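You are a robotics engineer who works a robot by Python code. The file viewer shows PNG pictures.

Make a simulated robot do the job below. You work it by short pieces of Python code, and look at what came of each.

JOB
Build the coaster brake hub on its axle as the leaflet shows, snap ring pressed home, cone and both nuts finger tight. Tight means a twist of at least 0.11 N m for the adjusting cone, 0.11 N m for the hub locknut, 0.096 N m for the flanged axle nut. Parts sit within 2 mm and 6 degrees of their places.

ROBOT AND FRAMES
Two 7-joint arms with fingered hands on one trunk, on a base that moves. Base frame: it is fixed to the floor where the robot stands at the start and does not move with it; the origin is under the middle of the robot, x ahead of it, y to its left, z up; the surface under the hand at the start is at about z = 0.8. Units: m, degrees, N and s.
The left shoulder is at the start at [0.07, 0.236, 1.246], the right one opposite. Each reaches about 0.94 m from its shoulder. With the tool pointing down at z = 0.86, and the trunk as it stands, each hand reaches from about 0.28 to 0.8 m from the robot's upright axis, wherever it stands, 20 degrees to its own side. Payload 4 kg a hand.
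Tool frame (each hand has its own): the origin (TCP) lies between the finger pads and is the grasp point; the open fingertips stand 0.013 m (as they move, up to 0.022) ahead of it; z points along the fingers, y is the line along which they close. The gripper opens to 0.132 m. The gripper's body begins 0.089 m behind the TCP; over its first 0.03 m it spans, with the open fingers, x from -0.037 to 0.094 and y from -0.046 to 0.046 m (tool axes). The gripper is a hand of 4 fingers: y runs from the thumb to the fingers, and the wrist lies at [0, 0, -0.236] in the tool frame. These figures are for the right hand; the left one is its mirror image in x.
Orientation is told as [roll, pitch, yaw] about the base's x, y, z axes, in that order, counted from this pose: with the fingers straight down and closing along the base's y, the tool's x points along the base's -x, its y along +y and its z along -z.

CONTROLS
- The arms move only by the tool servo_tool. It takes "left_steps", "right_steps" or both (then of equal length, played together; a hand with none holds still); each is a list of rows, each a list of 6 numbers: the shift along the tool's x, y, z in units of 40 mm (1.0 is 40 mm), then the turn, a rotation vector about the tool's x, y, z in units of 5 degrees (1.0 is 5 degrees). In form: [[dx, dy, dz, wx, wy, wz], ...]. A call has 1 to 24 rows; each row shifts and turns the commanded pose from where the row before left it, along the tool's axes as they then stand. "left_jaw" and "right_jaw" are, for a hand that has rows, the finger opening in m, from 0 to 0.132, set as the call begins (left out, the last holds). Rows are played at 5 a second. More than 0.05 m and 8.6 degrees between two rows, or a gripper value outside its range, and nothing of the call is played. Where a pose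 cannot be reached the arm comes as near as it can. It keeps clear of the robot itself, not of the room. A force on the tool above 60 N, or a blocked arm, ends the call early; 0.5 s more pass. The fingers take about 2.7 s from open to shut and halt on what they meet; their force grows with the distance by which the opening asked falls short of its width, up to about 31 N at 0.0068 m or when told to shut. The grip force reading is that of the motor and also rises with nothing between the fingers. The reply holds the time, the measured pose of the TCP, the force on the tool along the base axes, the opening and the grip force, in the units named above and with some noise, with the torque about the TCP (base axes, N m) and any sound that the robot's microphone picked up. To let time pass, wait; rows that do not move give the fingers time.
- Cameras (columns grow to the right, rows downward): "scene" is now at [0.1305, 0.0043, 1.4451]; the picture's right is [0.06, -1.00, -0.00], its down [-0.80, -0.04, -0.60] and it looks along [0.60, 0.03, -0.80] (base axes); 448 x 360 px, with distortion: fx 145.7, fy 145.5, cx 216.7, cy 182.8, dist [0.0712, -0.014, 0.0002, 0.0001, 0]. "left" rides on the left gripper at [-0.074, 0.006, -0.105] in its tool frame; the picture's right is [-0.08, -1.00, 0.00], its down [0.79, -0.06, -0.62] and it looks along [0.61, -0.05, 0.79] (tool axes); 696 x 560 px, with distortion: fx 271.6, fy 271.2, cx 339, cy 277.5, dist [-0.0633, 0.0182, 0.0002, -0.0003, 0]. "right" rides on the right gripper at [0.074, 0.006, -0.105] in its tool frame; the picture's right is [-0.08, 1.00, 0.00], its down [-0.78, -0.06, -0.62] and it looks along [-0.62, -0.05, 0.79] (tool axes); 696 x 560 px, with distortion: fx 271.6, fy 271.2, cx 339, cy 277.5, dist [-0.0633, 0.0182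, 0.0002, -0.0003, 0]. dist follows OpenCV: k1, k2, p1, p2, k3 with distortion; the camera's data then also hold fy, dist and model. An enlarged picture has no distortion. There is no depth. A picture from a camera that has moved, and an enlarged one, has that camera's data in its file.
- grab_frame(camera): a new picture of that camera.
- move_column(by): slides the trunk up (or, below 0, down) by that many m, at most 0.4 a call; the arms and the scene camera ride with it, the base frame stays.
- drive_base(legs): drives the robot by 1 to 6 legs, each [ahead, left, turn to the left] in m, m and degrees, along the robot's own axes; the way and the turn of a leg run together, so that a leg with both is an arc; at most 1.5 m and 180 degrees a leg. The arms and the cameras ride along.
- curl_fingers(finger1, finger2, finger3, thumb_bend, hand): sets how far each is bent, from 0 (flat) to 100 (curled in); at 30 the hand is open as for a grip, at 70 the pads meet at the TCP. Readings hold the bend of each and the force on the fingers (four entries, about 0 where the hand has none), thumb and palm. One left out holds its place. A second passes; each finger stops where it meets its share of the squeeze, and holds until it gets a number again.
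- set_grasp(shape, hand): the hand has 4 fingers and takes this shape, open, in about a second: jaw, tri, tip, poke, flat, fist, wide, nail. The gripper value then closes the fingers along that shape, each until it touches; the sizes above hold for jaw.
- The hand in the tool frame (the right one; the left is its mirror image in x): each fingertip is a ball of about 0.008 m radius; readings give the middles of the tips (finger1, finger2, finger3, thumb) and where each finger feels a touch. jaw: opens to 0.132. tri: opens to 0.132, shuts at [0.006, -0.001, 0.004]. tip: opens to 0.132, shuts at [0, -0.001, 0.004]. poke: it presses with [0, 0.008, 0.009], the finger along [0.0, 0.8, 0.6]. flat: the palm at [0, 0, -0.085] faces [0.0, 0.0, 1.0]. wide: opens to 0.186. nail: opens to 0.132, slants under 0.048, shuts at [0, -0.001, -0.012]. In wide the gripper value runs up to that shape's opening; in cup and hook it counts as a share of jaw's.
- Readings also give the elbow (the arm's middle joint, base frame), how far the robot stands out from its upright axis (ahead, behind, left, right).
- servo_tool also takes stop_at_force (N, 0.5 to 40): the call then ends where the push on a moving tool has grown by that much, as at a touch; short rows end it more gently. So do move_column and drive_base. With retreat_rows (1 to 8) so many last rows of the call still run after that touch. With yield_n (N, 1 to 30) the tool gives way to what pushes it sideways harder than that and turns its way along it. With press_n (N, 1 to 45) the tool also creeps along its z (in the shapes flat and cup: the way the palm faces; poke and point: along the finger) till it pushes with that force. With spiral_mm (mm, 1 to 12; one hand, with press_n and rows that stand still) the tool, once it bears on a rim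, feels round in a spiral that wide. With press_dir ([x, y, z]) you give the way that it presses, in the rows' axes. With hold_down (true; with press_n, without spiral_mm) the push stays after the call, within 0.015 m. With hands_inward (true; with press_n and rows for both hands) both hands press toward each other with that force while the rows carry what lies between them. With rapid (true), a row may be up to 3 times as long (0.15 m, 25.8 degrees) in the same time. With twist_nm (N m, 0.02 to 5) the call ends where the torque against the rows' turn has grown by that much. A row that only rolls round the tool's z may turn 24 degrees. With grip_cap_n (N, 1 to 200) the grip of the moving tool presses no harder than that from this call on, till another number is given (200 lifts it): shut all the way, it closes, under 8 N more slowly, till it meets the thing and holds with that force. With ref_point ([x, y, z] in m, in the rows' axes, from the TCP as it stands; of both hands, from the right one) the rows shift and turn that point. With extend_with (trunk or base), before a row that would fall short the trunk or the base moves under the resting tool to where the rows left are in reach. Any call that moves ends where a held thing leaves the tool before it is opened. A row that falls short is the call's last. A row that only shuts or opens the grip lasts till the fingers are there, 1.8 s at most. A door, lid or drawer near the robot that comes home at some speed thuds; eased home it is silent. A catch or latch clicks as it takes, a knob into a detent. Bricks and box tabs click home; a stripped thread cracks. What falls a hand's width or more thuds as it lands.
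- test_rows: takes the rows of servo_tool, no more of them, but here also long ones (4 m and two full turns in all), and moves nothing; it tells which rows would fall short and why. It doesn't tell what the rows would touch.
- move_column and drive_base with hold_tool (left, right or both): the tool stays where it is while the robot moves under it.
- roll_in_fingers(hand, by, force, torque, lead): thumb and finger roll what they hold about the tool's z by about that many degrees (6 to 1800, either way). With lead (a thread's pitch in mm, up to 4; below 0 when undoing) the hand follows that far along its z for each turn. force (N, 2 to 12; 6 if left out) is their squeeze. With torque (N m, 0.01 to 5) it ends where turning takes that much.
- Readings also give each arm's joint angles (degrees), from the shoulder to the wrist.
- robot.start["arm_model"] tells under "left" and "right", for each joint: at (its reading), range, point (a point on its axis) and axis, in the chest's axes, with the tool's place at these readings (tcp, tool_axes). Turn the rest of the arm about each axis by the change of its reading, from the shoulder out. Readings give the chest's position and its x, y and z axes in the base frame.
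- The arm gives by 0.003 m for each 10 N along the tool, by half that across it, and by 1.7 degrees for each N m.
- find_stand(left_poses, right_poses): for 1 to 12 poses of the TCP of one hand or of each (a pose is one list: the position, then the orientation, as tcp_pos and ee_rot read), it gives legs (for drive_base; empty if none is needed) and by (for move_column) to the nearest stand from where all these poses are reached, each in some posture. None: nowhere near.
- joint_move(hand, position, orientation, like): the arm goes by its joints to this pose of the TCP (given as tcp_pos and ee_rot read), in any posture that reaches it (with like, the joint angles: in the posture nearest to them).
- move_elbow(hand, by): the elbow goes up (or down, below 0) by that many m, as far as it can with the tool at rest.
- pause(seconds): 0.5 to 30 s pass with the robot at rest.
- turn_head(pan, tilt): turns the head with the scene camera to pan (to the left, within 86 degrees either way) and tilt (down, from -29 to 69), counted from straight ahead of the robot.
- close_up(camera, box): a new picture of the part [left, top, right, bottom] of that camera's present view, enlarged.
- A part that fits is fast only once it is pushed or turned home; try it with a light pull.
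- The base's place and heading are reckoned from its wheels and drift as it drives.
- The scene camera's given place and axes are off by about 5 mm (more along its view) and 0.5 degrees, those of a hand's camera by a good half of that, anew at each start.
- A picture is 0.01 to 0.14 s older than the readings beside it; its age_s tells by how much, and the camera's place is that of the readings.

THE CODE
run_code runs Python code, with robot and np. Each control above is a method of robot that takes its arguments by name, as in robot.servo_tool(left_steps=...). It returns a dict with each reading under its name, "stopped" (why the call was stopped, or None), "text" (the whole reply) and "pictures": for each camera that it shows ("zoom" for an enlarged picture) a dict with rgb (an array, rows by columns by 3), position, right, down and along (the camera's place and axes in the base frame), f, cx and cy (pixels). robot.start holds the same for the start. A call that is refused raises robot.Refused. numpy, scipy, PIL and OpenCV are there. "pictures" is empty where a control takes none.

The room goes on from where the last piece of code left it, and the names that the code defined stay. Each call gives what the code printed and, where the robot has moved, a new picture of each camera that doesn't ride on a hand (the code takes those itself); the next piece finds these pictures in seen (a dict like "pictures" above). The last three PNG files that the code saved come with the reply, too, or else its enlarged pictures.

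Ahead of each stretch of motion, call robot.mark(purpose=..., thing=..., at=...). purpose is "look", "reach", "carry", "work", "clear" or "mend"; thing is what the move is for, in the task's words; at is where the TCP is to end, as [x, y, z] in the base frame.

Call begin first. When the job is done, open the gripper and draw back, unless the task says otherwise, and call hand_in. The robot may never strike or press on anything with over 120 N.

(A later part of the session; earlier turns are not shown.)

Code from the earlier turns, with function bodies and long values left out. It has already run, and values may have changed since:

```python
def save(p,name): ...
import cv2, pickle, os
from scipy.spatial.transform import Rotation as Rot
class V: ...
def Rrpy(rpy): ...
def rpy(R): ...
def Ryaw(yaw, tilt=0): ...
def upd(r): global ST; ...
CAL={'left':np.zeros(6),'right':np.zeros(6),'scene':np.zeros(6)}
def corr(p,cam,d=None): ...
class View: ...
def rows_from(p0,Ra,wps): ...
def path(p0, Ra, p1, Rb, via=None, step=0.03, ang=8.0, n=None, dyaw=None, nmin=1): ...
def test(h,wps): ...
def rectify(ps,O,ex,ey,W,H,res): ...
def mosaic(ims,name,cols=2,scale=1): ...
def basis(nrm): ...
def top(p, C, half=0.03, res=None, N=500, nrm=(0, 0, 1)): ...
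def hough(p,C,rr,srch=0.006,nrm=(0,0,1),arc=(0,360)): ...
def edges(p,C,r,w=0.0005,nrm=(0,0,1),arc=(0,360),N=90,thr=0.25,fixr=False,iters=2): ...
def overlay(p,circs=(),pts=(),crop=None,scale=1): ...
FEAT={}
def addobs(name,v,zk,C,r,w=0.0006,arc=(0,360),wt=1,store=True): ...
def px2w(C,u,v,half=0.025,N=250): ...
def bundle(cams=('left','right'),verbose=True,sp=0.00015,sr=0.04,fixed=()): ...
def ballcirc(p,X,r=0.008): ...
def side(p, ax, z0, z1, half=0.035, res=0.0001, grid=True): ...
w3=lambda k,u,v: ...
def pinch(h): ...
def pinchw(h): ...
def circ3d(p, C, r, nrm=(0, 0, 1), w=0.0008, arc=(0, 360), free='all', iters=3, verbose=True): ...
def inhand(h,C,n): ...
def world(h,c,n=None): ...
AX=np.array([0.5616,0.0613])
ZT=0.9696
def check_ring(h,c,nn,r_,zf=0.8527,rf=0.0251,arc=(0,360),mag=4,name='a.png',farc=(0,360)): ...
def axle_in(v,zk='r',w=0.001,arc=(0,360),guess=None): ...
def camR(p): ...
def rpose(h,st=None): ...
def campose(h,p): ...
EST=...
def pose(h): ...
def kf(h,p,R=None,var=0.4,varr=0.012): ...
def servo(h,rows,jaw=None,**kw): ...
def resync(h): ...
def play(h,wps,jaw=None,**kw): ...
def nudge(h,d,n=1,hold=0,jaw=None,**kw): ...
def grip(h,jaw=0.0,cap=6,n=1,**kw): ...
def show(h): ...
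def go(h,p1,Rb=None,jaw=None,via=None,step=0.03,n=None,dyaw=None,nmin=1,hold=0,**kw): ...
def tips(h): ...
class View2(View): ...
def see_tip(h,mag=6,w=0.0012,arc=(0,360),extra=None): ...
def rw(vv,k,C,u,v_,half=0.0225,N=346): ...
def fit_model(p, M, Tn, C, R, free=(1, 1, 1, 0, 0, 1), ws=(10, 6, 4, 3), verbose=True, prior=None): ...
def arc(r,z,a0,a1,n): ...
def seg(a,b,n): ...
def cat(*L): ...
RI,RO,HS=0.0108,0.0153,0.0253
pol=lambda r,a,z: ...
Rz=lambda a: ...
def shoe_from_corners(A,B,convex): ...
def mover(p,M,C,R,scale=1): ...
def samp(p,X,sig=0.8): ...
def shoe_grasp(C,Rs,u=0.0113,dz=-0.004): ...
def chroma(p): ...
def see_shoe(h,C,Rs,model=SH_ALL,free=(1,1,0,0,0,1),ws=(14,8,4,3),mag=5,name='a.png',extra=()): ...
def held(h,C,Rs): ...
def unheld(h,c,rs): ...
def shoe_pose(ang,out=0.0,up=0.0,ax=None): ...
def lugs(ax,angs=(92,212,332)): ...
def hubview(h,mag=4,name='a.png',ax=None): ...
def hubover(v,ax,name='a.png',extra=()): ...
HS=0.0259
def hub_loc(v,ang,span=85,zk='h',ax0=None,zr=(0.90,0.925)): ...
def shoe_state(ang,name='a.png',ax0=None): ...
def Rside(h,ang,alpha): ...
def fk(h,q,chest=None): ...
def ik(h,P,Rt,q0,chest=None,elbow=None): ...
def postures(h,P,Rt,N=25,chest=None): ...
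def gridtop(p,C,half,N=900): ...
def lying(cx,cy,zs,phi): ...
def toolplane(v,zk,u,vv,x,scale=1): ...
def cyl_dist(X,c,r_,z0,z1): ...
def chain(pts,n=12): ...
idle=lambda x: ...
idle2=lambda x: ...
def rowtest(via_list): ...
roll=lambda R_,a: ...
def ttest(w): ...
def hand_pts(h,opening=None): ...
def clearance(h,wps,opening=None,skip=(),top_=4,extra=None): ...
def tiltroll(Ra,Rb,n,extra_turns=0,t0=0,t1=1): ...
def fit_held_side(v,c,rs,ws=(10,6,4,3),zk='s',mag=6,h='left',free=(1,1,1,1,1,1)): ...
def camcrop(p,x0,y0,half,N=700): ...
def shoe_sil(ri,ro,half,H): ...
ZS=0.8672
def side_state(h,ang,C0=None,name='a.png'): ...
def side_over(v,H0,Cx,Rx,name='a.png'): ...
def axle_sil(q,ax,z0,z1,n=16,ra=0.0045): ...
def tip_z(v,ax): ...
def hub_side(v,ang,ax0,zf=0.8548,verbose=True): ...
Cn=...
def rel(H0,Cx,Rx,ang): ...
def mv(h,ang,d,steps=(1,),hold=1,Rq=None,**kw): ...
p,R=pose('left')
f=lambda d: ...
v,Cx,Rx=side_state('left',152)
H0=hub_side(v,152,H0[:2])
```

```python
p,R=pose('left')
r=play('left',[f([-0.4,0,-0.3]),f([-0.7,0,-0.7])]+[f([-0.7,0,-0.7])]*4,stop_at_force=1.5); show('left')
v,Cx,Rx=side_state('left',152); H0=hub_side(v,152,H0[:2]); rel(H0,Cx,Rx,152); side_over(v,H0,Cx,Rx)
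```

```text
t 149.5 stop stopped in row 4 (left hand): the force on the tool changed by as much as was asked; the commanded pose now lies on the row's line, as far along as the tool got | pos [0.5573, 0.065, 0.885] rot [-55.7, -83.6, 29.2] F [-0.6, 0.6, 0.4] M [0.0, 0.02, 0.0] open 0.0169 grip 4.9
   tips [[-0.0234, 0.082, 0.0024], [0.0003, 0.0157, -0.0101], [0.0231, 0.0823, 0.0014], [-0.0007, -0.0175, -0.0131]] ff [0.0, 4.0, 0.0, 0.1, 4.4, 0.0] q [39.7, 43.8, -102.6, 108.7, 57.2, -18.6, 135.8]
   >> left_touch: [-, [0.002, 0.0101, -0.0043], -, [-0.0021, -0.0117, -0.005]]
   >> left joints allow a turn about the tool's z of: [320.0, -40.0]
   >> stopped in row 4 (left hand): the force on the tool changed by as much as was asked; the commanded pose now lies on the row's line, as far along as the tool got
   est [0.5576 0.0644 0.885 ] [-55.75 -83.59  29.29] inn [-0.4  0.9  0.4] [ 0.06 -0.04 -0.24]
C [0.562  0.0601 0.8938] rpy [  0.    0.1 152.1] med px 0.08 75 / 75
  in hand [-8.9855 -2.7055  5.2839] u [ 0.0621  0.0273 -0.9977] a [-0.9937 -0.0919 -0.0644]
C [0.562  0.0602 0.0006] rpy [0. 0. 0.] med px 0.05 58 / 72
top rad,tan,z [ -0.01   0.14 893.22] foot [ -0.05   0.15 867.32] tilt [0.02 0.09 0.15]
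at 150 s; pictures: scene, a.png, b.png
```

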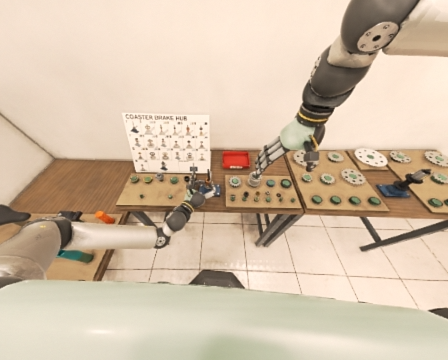

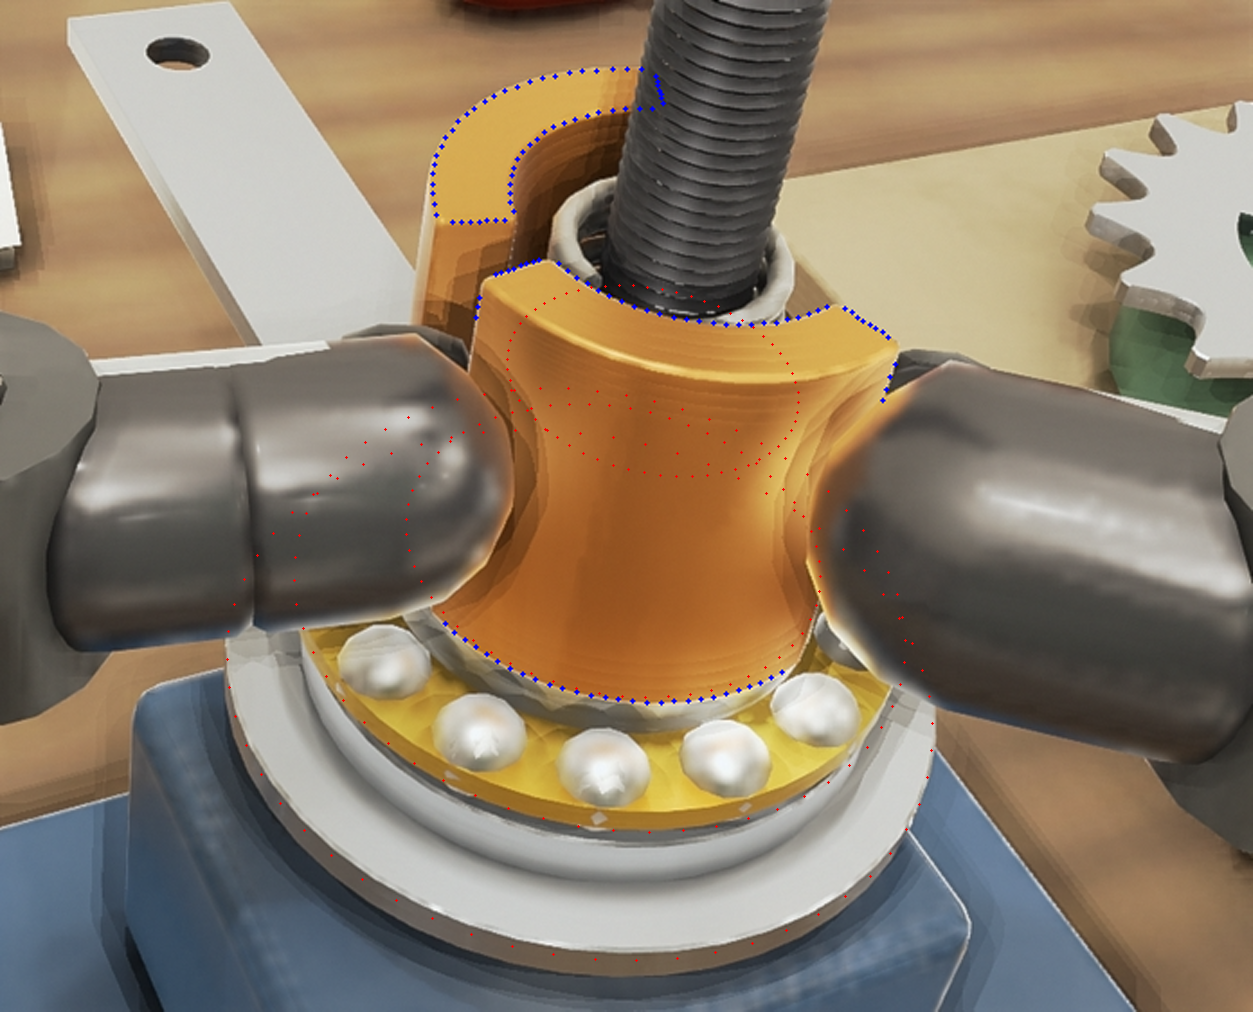

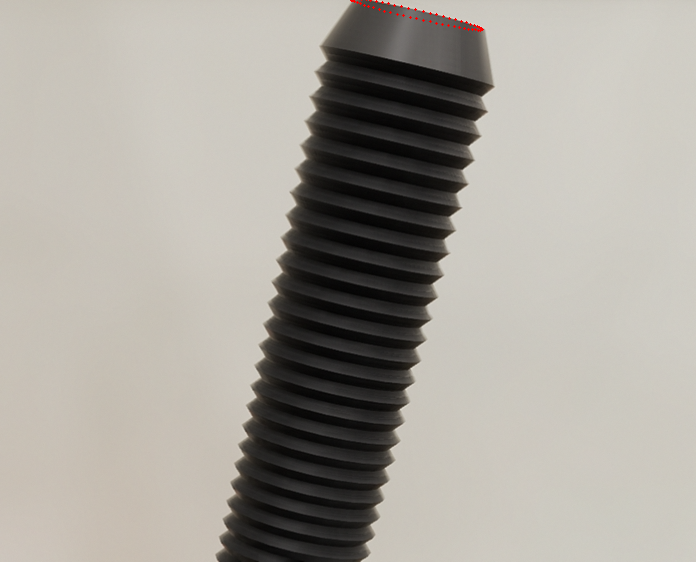

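```python
robot.mark(purpose='clear',thing='second brake shoe',at=[0.50,0.10,0.90])
r=grip('left',0.028,5)
v,Cx,Rx=side_state('left',152); H0=hub_side(v,152,H0[:2]); rel(H0,Cx,Rx,152); side_over(v,H0,Cx,Rx); os.remove('b.png')
```

```text
t 151.0 stop None | pos [0.5573, 0.065, 0.8851] rot [-55.8, -83.6, 29.5] F [0.0, 0.6, 0.3] M [0.02, 0.01, 0.0] open 0.0275 grip 0.1
   tips [[-0.0228, 0.1023, -0.0119], [-0.0009, 0.0225, -0.0109], [0.0232, 0.1023, -0.0109], [0.0003, -0.0242, -0.0114]] ff [0.0, 0.0, 0.0, 0.0, 0.0, 0.0] q [39.7, 43.8, -102.6, 108.7, 57.3, -18.6, 135.8]
   >> left joints allow a turn about the tool's z of: [320.0, -40.0]
   est [0.5576 0.0644 0.885 ] [-55.75 -83.59  29.29] inn [-0.3  0.6  0.1] [ 0.   -0.01  0.16]
C [0.5618 0.0598 0.8938] rpy [ -0.    0.8 152.3] med px 0.03 75 / 75
  in hand [-8.924  -3.0344  5.2856] u [ 0.0747  0.0264 -0.9969] a [-0.9928 -0.0921 -0.0768]
C [0.562  0.0602 0.0005] rpy [0. 0. 0.] med px 0.06 58 / 72
top rad,tan,z [  0.     0.46 893.29] foot [ -0.36   0.45 867.39] tilt [-0.01  0.8   0.27]
at 151 s; pictures: scene, a.png
```

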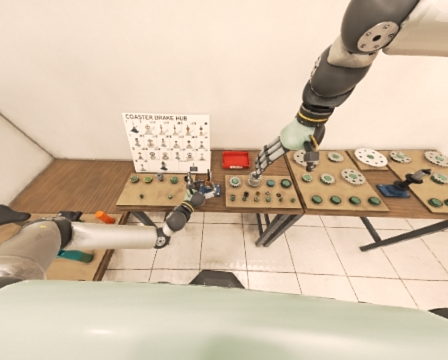

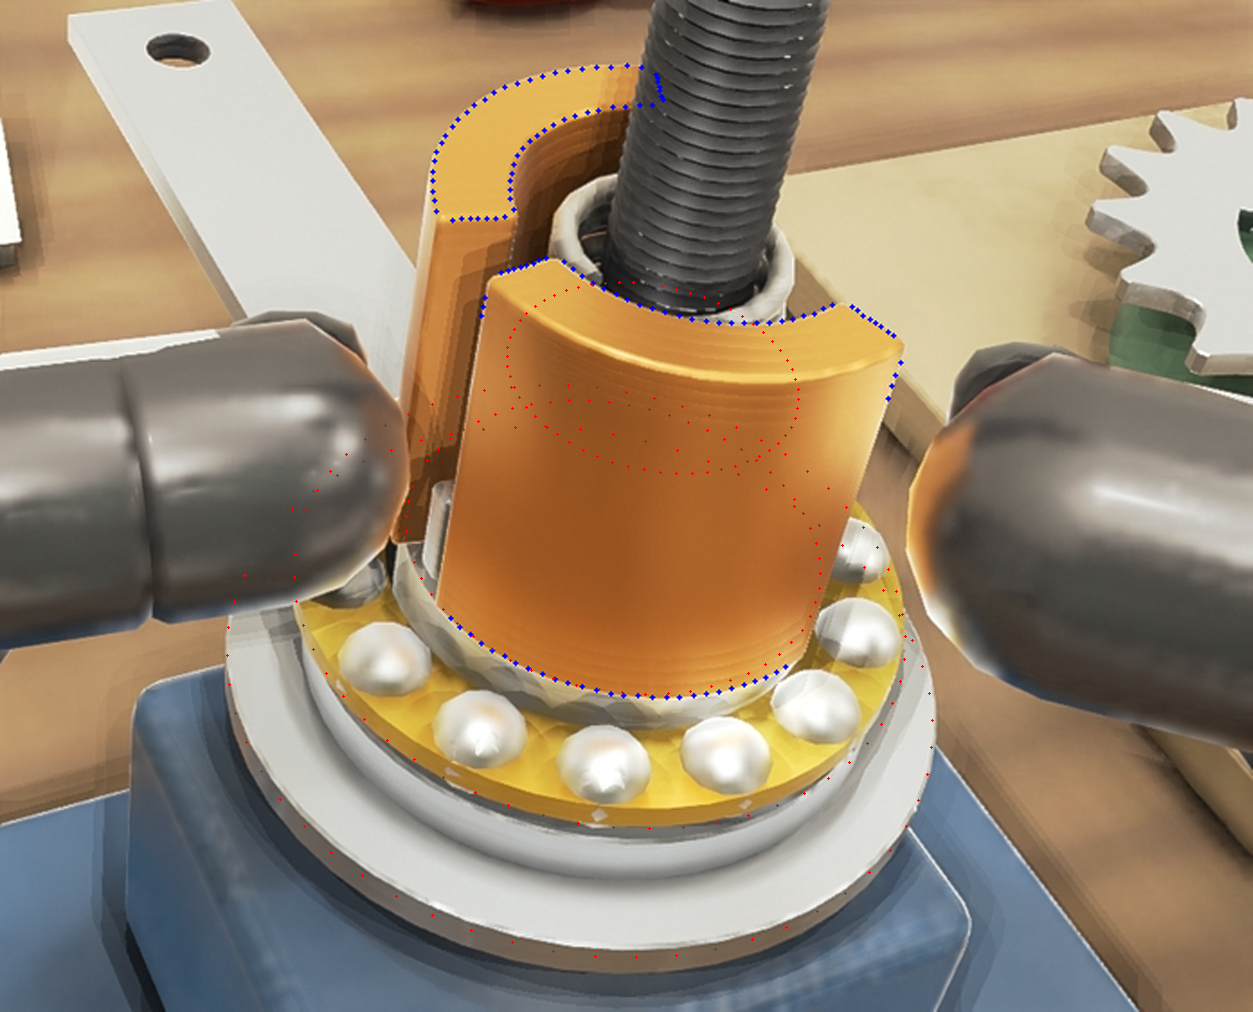

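```python
def _pred(h,rows,r,kw):
    E=EST[h]; L=0; A=0
    for row in rows:
        d=E['R']@np.array(row[:3])*0.04; E['p']=E['p']+d; E['R']=E['R']@Rot.from_rotvec(np.array(row[3:])*5,degrees=True).as_matrix(); L+=np.linalg.norm(d)*1000; A+=np.linalg.norm(row[3:])*5
    E['vp']=E['vp']+(0.004*L)**2+(0.008*A)**2+(0.02 if L>0 else 0.003); E['vr']+=0.002+(0.003*A)**2+(0.0005*L)**2
    p,R=rpose(h); inn=(p-E['p'])*1000; innr=Rot.from_matrix(R@E['R'].T).as_rotvec(degrees=True)
    if r['stopped'] or 'press_n' in kw:
        E['vp']=E['vp']+np.where(abs(inn)>1.8,100,[0.1,0.1,100]); E['vr']+=0.05
    elif abs(inn).max()>2.5: E['vp']=E['vp']+np.where(abs(inn)>2.5,10,0)
    if abs(innr).max()>1: E['vr']+=10
    if np.linalg.norm(p-E['last'])>0.00025 or E['vp'].max()>1: kf(h,p,R)
    E['last']=p; E['inn']=inn; E['innr']=innr
def play2(wl,wr,jl=None,jr=None,**kw):
    n=max(len(wl),len(wr)); wl=wl+[wl[-1]]*(n-len(wl)); wr=wr+[wr[-1]]*(n-len(wr)); assert n<=24
    a=dict(left_steps=rows_from(*pose('left'),wl),right_steps=rows_from(*pose('right'),wr))
    if jl is not None: a['left_jaw']=float(jl)
    if jr is not None: a['right_jaw']=float(jr)
    r=upd(robot.servo_tool(**a,**kw)); _pred('left',a['left_steps'],r,kw); _pred('right',a['right_steps'],r,kw); return r
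def test2(wl,wr):
    n=max(len(wl),len(wr)); wl=wl+[wl[-1]]*(n-len(wl)); wr=wr+[wr[-1]]*(n-len(wr))
    r=robot.test_rows(left_steps=rows_from(*pose('left'),wl),right_steps=rows_from(*pose('right'),wr)); print('   ',[l for l in r['text'].split('\n') if 'fingertips' not in l])
resync('right')
p,R=pose('left'); u=Rz(152)[:,0]
wl1=[(p+u*o+[0,0,z],R) for o,z in ((0.006,0),(0.02,0.002),(0.04,0.010),(0.06,0.025))]
Rpark=Ryaw(150); Rs_=tiltroll(R,Rpark,25,1,0,0.9)
pp=path(wl1[-1][0],R,[0.53,0.40,1.0],R,via=[[0.50,0.20,0.965]],n=25)
wl=wl1+[(a[0],b) for a,b in zip(pp,Rs_)]
print(max(np.linalg.norm(x[3:])*5 for x in rows_from(p,R,wl))); clearance('left',wl[1:])
pr,Rr=pose('right'); wr=[(pr,Rr)]*10+path(pr,Rr,[0.48,-0.05,1.03],Ryaw(15,-6),n=14)
test2(wl[:24],wr)
```

```text
tilt 86.3966019098286 roll 188.6829883011587
8.466708008120284
clear: [('shoes', np.float64(17.5), 0, 'ttip'), ('flange', np.float64(20.9), 0, 'ftip'), ('clutch', np.float64(25.3), 0, 'idletip'), ('axle', np.float64(28.3), 0, 'ttip')]
    ['every row is in reach']
at 151 s; pictures: scene
```

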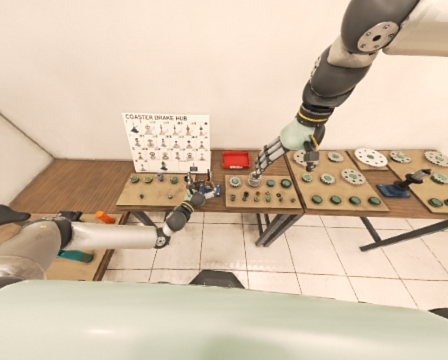

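```python
import inspect
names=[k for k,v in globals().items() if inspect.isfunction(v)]
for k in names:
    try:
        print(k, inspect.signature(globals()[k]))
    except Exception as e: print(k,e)
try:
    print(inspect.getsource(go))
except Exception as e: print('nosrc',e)
show('left'); show('right')
print(len(wl),len(wr))
print(CAL)
```

```text
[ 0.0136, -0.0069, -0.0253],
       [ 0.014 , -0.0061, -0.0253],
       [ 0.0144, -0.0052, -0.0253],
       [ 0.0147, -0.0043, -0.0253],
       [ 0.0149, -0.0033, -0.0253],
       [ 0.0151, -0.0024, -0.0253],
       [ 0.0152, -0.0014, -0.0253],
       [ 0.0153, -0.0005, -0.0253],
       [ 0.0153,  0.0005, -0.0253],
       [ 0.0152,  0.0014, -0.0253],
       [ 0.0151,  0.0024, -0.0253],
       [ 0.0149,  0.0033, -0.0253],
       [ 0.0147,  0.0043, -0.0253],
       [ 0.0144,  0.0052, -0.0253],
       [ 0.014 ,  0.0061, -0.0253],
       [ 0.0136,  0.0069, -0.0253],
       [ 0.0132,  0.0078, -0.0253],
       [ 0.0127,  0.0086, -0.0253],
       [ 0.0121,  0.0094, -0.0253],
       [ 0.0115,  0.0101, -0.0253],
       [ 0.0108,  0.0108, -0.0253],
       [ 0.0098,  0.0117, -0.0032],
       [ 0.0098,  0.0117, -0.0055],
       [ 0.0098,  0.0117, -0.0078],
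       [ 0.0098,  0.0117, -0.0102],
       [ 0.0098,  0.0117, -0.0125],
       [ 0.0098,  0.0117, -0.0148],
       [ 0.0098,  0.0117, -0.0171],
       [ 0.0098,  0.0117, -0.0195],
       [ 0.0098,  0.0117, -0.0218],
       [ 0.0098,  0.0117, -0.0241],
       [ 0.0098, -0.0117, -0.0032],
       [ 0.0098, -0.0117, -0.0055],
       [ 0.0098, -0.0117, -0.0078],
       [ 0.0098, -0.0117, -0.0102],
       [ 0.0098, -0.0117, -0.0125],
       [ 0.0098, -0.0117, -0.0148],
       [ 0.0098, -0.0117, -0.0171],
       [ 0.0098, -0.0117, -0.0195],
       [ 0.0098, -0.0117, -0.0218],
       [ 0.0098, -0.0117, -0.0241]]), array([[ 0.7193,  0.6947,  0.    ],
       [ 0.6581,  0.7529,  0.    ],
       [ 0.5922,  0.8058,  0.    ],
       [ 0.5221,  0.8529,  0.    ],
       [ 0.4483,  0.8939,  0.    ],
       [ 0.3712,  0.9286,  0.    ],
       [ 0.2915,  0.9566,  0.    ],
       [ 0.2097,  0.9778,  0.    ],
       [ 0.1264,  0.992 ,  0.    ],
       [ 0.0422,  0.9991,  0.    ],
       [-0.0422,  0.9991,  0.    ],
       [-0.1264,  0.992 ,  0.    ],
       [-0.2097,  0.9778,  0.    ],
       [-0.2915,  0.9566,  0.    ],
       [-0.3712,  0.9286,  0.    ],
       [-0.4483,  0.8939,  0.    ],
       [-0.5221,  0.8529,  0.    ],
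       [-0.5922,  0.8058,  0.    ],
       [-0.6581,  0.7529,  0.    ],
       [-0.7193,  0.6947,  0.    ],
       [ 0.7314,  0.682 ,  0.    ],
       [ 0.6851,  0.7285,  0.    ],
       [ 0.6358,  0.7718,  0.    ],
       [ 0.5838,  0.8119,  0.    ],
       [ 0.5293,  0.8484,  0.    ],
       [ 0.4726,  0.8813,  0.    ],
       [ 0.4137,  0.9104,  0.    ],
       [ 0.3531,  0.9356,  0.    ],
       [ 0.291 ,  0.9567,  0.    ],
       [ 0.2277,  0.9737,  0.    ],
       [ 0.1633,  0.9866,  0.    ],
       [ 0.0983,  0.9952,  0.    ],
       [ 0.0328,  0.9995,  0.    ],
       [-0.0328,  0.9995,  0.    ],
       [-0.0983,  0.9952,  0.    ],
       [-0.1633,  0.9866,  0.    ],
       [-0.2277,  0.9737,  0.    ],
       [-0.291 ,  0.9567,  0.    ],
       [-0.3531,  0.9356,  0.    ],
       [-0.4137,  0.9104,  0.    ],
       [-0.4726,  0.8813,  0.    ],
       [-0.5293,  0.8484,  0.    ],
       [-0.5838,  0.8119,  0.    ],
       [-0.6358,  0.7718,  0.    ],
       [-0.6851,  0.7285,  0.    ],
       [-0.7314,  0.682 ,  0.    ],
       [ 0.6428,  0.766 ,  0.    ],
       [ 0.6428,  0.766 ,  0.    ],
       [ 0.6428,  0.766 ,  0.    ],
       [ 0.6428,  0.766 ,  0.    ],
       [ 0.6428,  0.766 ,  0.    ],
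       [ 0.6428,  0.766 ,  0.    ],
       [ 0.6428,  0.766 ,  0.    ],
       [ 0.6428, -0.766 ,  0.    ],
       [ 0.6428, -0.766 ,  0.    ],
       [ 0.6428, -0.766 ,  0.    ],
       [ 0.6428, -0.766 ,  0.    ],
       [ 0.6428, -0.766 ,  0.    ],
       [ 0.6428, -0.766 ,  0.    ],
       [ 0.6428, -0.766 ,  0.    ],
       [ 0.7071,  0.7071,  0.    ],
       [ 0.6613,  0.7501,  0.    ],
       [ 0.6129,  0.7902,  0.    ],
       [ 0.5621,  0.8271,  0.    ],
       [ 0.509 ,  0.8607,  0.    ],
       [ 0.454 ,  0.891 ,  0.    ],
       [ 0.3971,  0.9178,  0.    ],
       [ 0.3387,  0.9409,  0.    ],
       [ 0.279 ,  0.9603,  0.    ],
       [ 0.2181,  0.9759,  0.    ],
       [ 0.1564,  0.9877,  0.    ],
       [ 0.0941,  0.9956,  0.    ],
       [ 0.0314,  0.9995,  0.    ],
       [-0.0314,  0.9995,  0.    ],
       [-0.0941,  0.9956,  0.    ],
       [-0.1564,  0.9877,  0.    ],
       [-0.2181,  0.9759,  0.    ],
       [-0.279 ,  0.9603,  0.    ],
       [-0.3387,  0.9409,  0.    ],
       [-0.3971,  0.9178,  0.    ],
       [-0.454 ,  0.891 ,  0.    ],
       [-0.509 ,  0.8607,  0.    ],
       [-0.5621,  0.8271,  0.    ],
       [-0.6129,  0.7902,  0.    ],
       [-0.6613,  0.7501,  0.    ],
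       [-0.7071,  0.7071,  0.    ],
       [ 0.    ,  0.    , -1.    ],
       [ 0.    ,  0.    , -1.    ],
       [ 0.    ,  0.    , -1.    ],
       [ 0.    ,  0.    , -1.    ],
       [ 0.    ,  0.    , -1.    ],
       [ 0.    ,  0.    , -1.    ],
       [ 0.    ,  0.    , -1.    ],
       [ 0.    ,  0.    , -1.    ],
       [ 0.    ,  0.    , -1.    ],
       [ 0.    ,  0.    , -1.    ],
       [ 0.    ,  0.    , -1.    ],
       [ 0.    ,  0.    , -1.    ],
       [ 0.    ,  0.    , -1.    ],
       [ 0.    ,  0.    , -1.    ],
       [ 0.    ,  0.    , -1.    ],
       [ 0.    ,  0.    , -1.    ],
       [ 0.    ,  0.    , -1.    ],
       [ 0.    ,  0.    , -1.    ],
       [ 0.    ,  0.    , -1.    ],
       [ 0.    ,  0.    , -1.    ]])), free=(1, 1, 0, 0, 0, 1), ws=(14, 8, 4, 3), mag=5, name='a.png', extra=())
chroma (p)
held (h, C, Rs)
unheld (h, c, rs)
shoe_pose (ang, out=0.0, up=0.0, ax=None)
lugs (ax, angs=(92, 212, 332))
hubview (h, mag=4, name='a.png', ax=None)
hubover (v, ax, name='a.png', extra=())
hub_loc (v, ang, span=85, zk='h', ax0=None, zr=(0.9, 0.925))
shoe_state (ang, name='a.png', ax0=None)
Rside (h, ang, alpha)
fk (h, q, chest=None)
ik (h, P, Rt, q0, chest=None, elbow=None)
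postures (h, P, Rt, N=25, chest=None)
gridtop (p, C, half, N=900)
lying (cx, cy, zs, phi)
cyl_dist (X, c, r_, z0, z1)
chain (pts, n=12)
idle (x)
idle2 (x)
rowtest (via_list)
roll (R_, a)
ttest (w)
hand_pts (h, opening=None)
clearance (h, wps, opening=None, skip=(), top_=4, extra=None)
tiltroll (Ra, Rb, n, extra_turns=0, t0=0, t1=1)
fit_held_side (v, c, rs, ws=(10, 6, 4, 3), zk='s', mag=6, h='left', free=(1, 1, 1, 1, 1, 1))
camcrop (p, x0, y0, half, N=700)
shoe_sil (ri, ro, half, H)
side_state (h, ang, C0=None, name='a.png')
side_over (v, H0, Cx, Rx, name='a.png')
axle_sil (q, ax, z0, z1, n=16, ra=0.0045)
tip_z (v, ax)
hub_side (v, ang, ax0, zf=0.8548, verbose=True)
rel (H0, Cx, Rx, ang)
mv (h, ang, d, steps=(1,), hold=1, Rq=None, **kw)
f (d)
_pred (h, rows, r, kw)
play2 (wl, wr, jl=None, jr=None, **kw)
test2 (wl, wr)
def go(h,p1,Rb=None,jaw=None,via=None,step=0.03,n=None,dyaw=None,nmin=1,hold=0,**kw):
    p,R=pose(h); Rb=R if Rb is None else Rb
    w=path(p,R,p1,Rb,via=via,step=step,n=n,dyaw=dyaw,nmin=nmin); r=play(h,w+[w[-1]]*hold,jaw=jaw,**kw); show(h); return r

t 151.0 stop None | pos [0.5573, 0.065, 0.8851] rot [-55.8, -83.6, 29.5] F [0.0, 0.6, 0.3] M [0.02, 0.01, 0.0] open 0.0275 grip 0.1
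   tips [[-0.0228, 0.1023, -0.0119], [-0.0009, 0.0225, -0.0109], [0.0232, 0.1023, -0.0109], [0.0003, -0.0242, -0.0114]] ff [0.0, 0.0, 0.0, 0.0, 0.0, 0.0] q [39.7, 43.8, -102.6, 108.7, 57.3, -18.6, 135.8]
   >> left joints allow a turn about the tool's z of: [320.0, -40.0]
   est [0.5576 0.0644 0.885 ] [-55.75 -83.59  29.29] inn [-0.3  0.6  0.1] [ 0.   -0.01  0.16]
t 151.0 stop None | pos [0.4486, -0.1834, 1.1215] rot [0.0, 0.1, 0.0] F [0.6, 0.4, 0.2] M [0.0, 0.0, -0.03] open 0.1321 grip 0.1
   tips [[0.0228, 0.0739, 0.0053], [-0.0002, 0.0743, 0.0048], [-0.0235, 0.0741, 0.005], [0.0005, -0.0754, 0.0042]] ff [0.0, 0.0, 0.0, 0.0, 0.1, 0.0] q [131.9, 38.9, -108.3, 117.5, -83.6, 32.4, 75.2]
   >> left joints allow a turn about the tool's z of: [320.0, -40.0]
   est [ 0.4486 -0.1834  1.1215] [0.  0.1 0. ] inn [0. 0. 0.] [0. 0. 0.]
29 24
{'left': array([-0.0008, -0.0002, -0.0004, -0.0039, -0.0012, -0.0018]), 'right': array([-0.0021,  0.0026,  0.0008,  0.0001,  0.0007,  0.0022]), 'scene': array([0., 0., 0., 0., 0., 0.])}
at 151 s; pictures: none, as the robot has not moved
```

```python
robot.mark(purpose='clear',thing='brake shoe',at=[0.53,0.40,1.0])
r=play('left',wl[:8]); show('left')
robot.mark(purpose='reach',thing='third brake shoe',at=[0.5137,0.159,0.815])
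r=upd(robot.set_grasp(shape='nail',hand='right'))
print(r['text'][:600])
for k in range(0,24,2): print(k,wl[k][0].round(3),wr[k][0].round(3))
```

```text
t 153.1 stop None | pos [0.5033, 0.1303, 0.9277] rot [50.7, -59.0, -81.4] F [-0.7, -0.8, -0.2] M [0.01, -0.02, 0.04] open 0.0278 grip 0.1
   tips [[-0.0228, 0.1023, -0.0119], [-0.0009, 0.0225, -0.0109], [0.0231, 0.1034, -0.0119], [0.0003, -0.0242, -0.0114]] ff [0.0, 0.0, 0.1, 0.0, 0.1, 0.1] q [47.8, 64.1, -105.1, 133.1, 42.8, -33.9, 109.2]
   >> left joints allow a turn about the tool's z of: [280.0, -60.0]
   est [0.5032 0.1291 0.9279] [ 50.72 -59.03 -81.47] inn [ 0.2  2.1 -0.6] [0.08 0.05 0.15]
t: 154.0
left_tcp_pos: [0.5031, 0.1302, 0.9278]
left_ee_rot: [50.7, -59.2, -81.2]
left_force: [-0.5, 1.0, 0.2]
left_moment: [0.05, 0.02, -0.04]
left_opening: 0.0278
left_grasp_force: 0.1
left_shape: nail
left_bend: [1.0, 67.0, 0.0, 50.0]
left_finger forces: [0.1, 0.0, 0.0, 0.1, 0.1, 0.1]
left_fingertips: [[-0.0228, 0.1023, -0.0119], [-0.0009, 0.0225, -0.0109], [0.0231, 0.1034, -0.0119], [0.0003, -0.0242, -0.0114]]
left_joint angles: [47.8, 64.2, -105.1, 133.1, 42.8, -33.8, 109.3]
left_elbow: [0.1955, 0.5334, 1.1222]
right_tcp_pos: [0.4485, -0.183, 1.1215]
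right_ee_rot: [0.0, 0.1, 0.0]
right_fo
0 [0.552 0.067 0.885] [ 0.449 -0.183  1.122]
2 [0.522 0.083 0.895] [ 0.449 -0.183  1.122]
4 [0.504 0.1   0.914] [ 0.449 -0.183  1.122]
6 [0.504 0.118 0.923] [ 0.449 -0.183  1.122]
8 [0.503 0.139 0.934] [ 0.449 -0.183  1.122]
10 [0.502 0.163 0.946] [ 0.45  -0.177  1.117]
12 [0.502 0.19  0.958] [ 0.454 -0.16   1.105]
14 [0.504 0.219 0.967] [ 0.459 -0.139  1.091]
16 [0.507 0.249 0.973] [ 0.464 -0.117  1.076]
18 [0.512 0.279 0.979] [ 0.47  -0.094  1.06 ]
20 [0.516 0.309 0.984] [ 0.474 -0.073  1.046]
22 [0.52  0.336 0.989] [ 0.478 -0.056  1.034]
at 154 s; pictures: scene
```

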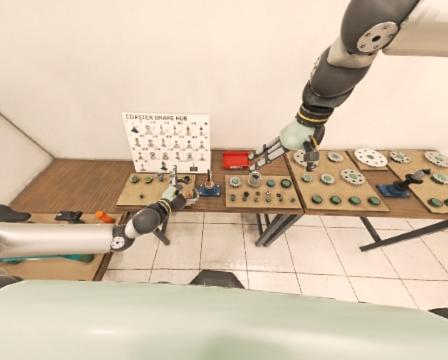

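```python
r=play2(wl[8:24],wr[8:24],jr=0.03); show('left'); show('right')
vR1=View2('right'); save(vR1.full,'a.png')
```

```text
t 158.4 stop None | pos [0.5214, 0.3478, 0.992] rot [5.8, 8.0, -171.9] F [-1.0, 0.1, -1.0] M [0.0, 0.0, -0.01] open 0.0278 grip 0.0
   tips [[-0.0228, 0.1023, -0.0119], [-0.0009, 0.0225, -0.0109], [0.0231, 0.1034, -0.0119], [0.0003, -0.0242, -0.0114]] ff [0.1, 0.1, 0.1, 0.1, 0.0, 0.0] q [109.0, 64.7, -105.3, 108.9, -79.6, 5.4, 52.1]
   >> left joints allow a turn about the tool's z of: [230.0, -120.0]
   >> right joints allow a turn about the tool's z of: [90.0, -260.0]
   est [0.5215 0.348  0.9919] [   5.78    7.99 -171.9 ] inn [-0.9 -1.   1. ] [-0.33 -0.13 -0.06]
t 158.4 stop None | pos [0.4792, -0.0512, 1.0299] rot [0.1, -5.8, 15.1] F [-0.1, 0.1, 0.3] M [-0.02, 0.05, 0.01] open 0.0303 grip 0.1
   tips [[0.0227, 0.1, -0.0098], [-0.0004, 0.0225, -0.0106], [-0.0226, 0.1005, -0.0098], [0.0002, -0.0252, -0.0116]] ff [0.1, 0.0, 0.0, 0.0, 0.0, 0.0] q [125.0, 18.5, -115.7, 113.8, -62.8, 19.0, 78.8]
   >> left joints allow a turn about the tool's z of: [230.0, -120.0]
   >> right joints allow a turn about the tool's z of: [90.0, -260.0]
   est [ 0.4795 -0.0508  1.0299] [ 0.07 -5.87 15.07] inn [-0.8 -1.2 -0.1] [0.04 0.22 0.11]
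at 158 s; pictures: scene, a.png
```

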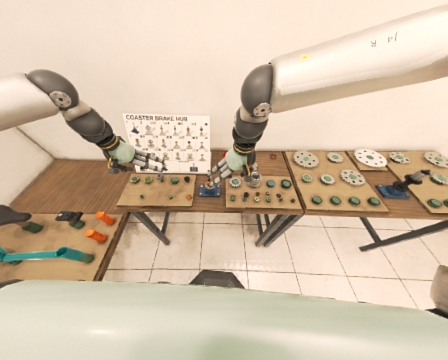

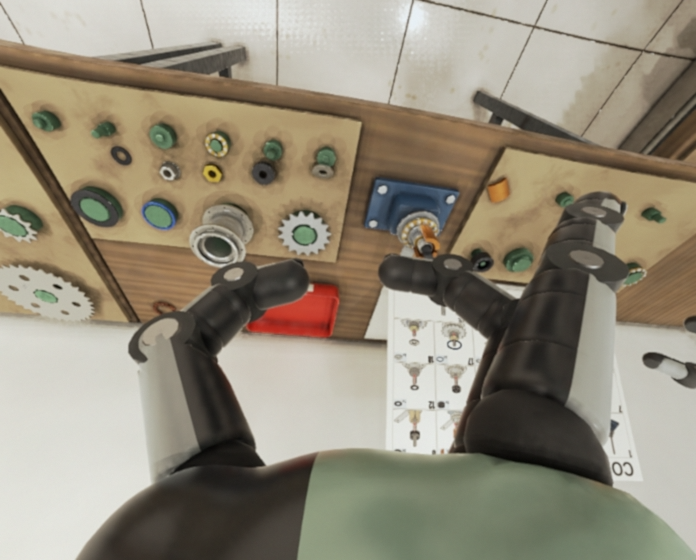

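```python
v=vR1
P=dict(kwash=[0.5505,-0.293,0.809],nuts=[0.556,-0.214,0.815],sret=[0.528,-0.15,0.82],awash=[0.53,-0.075,0.815],sprocket=[0.613,-0.069,0.823],shell=[0.62,-0.168,0.85],snap=[0.622,-0.262,0.823],dust=[0.625,-0.342,0.823],hub=[0.5616,0.0613,0.87],shoe=[0.5137,0.159,0.815],clutch=[0.6118,0.1882,0.83],retBst=[0.609,0.2586,0.82])
for k,X in P.items(): v.at(k,np.array(X),6)
mosaic([v.z[k] for k in ['kwash','nuts','sret','awash']],'a.png')
mosaic([v.z[k] for k in ['sprocket','shell','snap','dust']],'b.png')
mosaic([v.z[k] for k in ['hub','shoe','clutch','retBst']],'c.png')
```

```text
at 158 s; pictures: a.png, b.png, c.png
```

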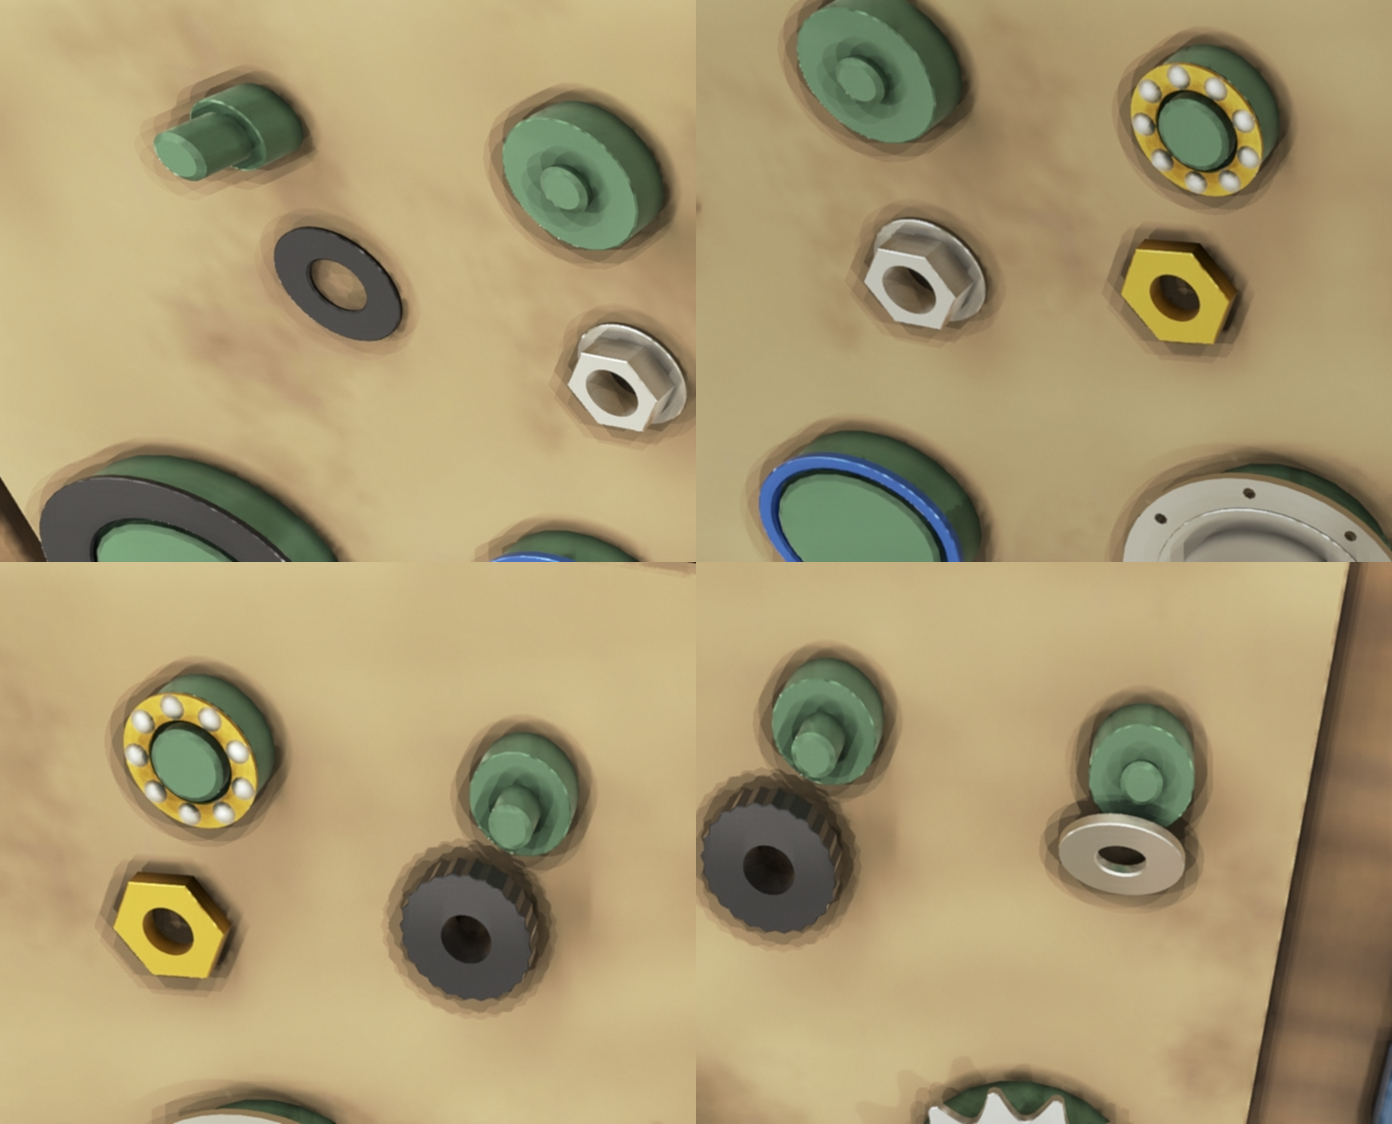

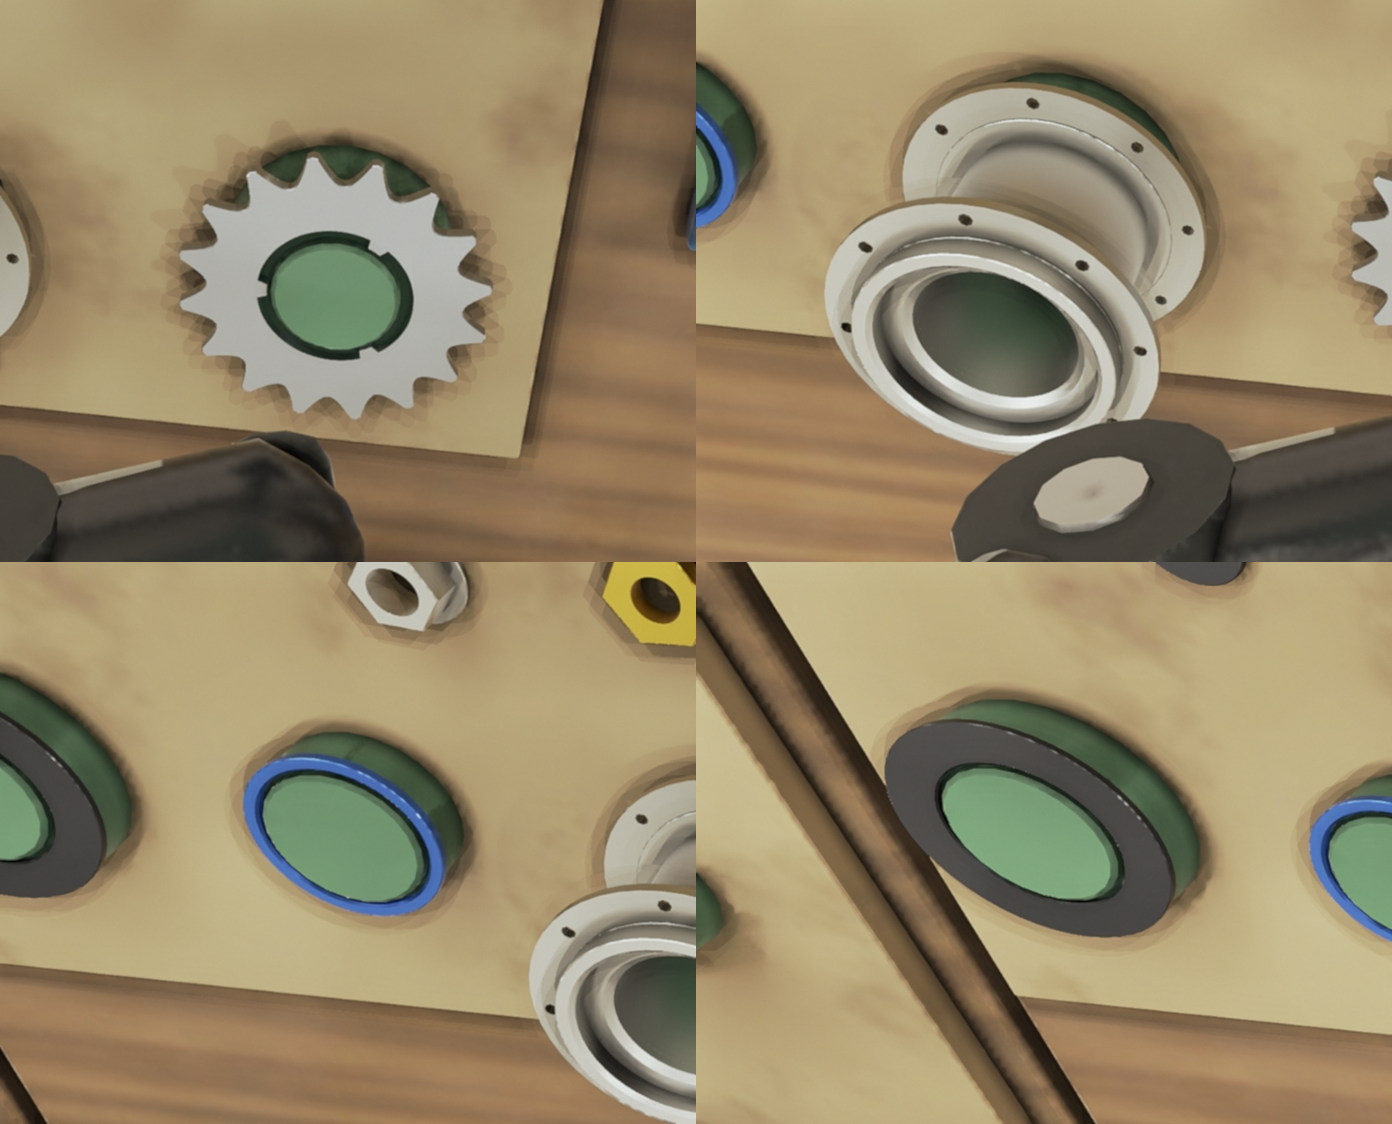

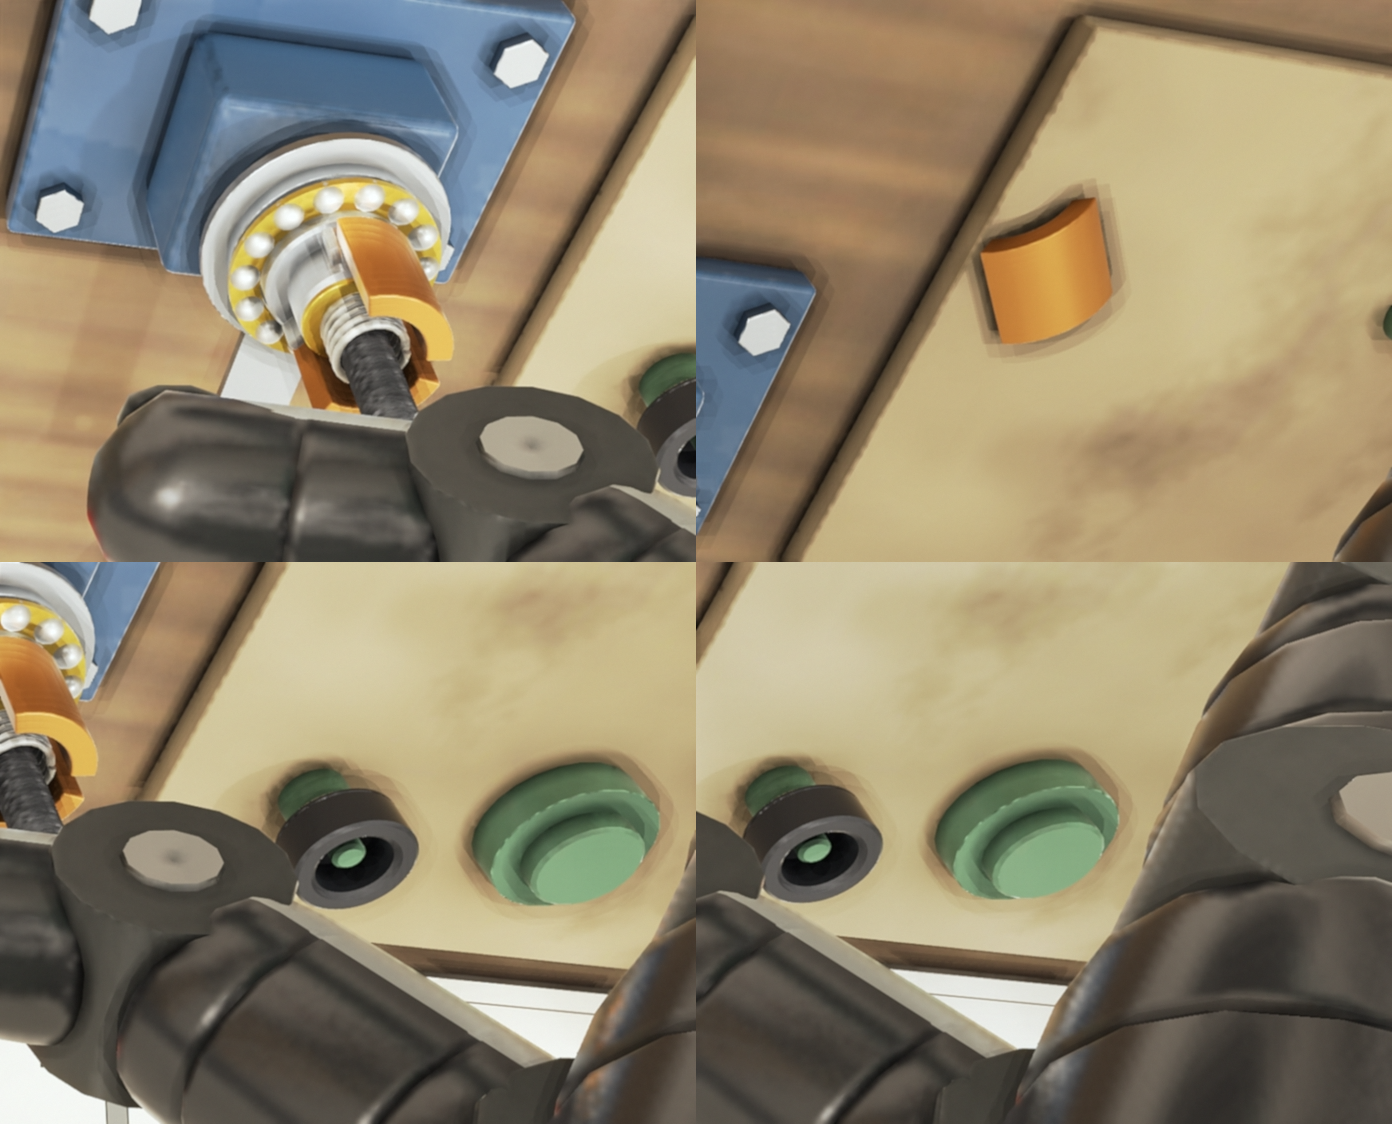

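```python
def obs_auto(name,v,zk,srch=0.003,arcs=(0,360),w=0.0005,C=None,r=None,store=True):
    f=FEAT.get(name); C=f[:3] if C is None else np.array(C); r=f[3] if r is None else r
    a_=arcs if np.isscalar(arcs[0]) else (0,360)
    Ch,rh=hough(v.c(zk),C,(r-0.0002,r+0.0002),srch=srch,arc=a_)
    return addobs(name,v,zk,Ch,rh,w=w,arc=arcs,store=store)
ims=[]
for name,zk,arcs in [('kwash','kwash',(0,360)),('lnut','nuts',(0,360)),('fnut','nuts',(0,360)),('sret','sret',(0,360)),('clutch','clutch',(-60,60)),('flange','hub',(130,300))]:
    e=obs_auto(name,v,zk,arcs=arcs,store=False); print('   diff',(e['C']-FEAT[name][:3])*1000)
    ims.append(overlay(v.c(zk),[(e['C'],e['r'])],[FEAT[name][:3]]))
mosaic(ims[:4],'a.png'); mosaic(ims[4:],'b.png')
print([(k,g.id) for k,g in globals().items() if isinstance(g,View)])
```

```text
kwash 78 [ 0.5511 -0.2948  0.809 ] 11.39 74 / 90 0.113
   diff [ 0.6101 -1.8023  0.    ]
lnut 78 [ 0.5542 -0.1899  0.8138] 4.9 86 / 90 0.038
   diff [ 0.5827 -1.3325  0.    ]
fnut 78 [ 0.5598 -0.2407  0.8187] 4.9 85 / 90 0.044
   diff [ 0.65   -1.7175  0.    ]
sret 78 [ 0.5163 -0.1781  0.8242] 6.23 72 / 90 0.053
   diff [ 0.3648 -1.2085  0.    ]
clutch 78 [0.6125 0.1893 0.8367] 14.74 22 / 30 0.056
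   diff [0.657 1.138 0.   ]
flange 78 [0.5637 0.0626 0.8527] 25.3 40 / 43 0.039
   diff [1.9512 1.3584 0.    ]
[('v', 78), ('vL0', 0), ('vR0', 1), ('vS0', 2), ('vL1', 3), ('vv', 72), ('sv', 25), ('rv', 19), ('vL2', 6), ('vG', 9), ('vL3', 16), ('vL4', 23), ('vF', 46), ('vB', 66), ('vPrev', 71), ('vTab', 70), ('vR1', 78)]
at 158 s; pictures: a.png, b.png
```

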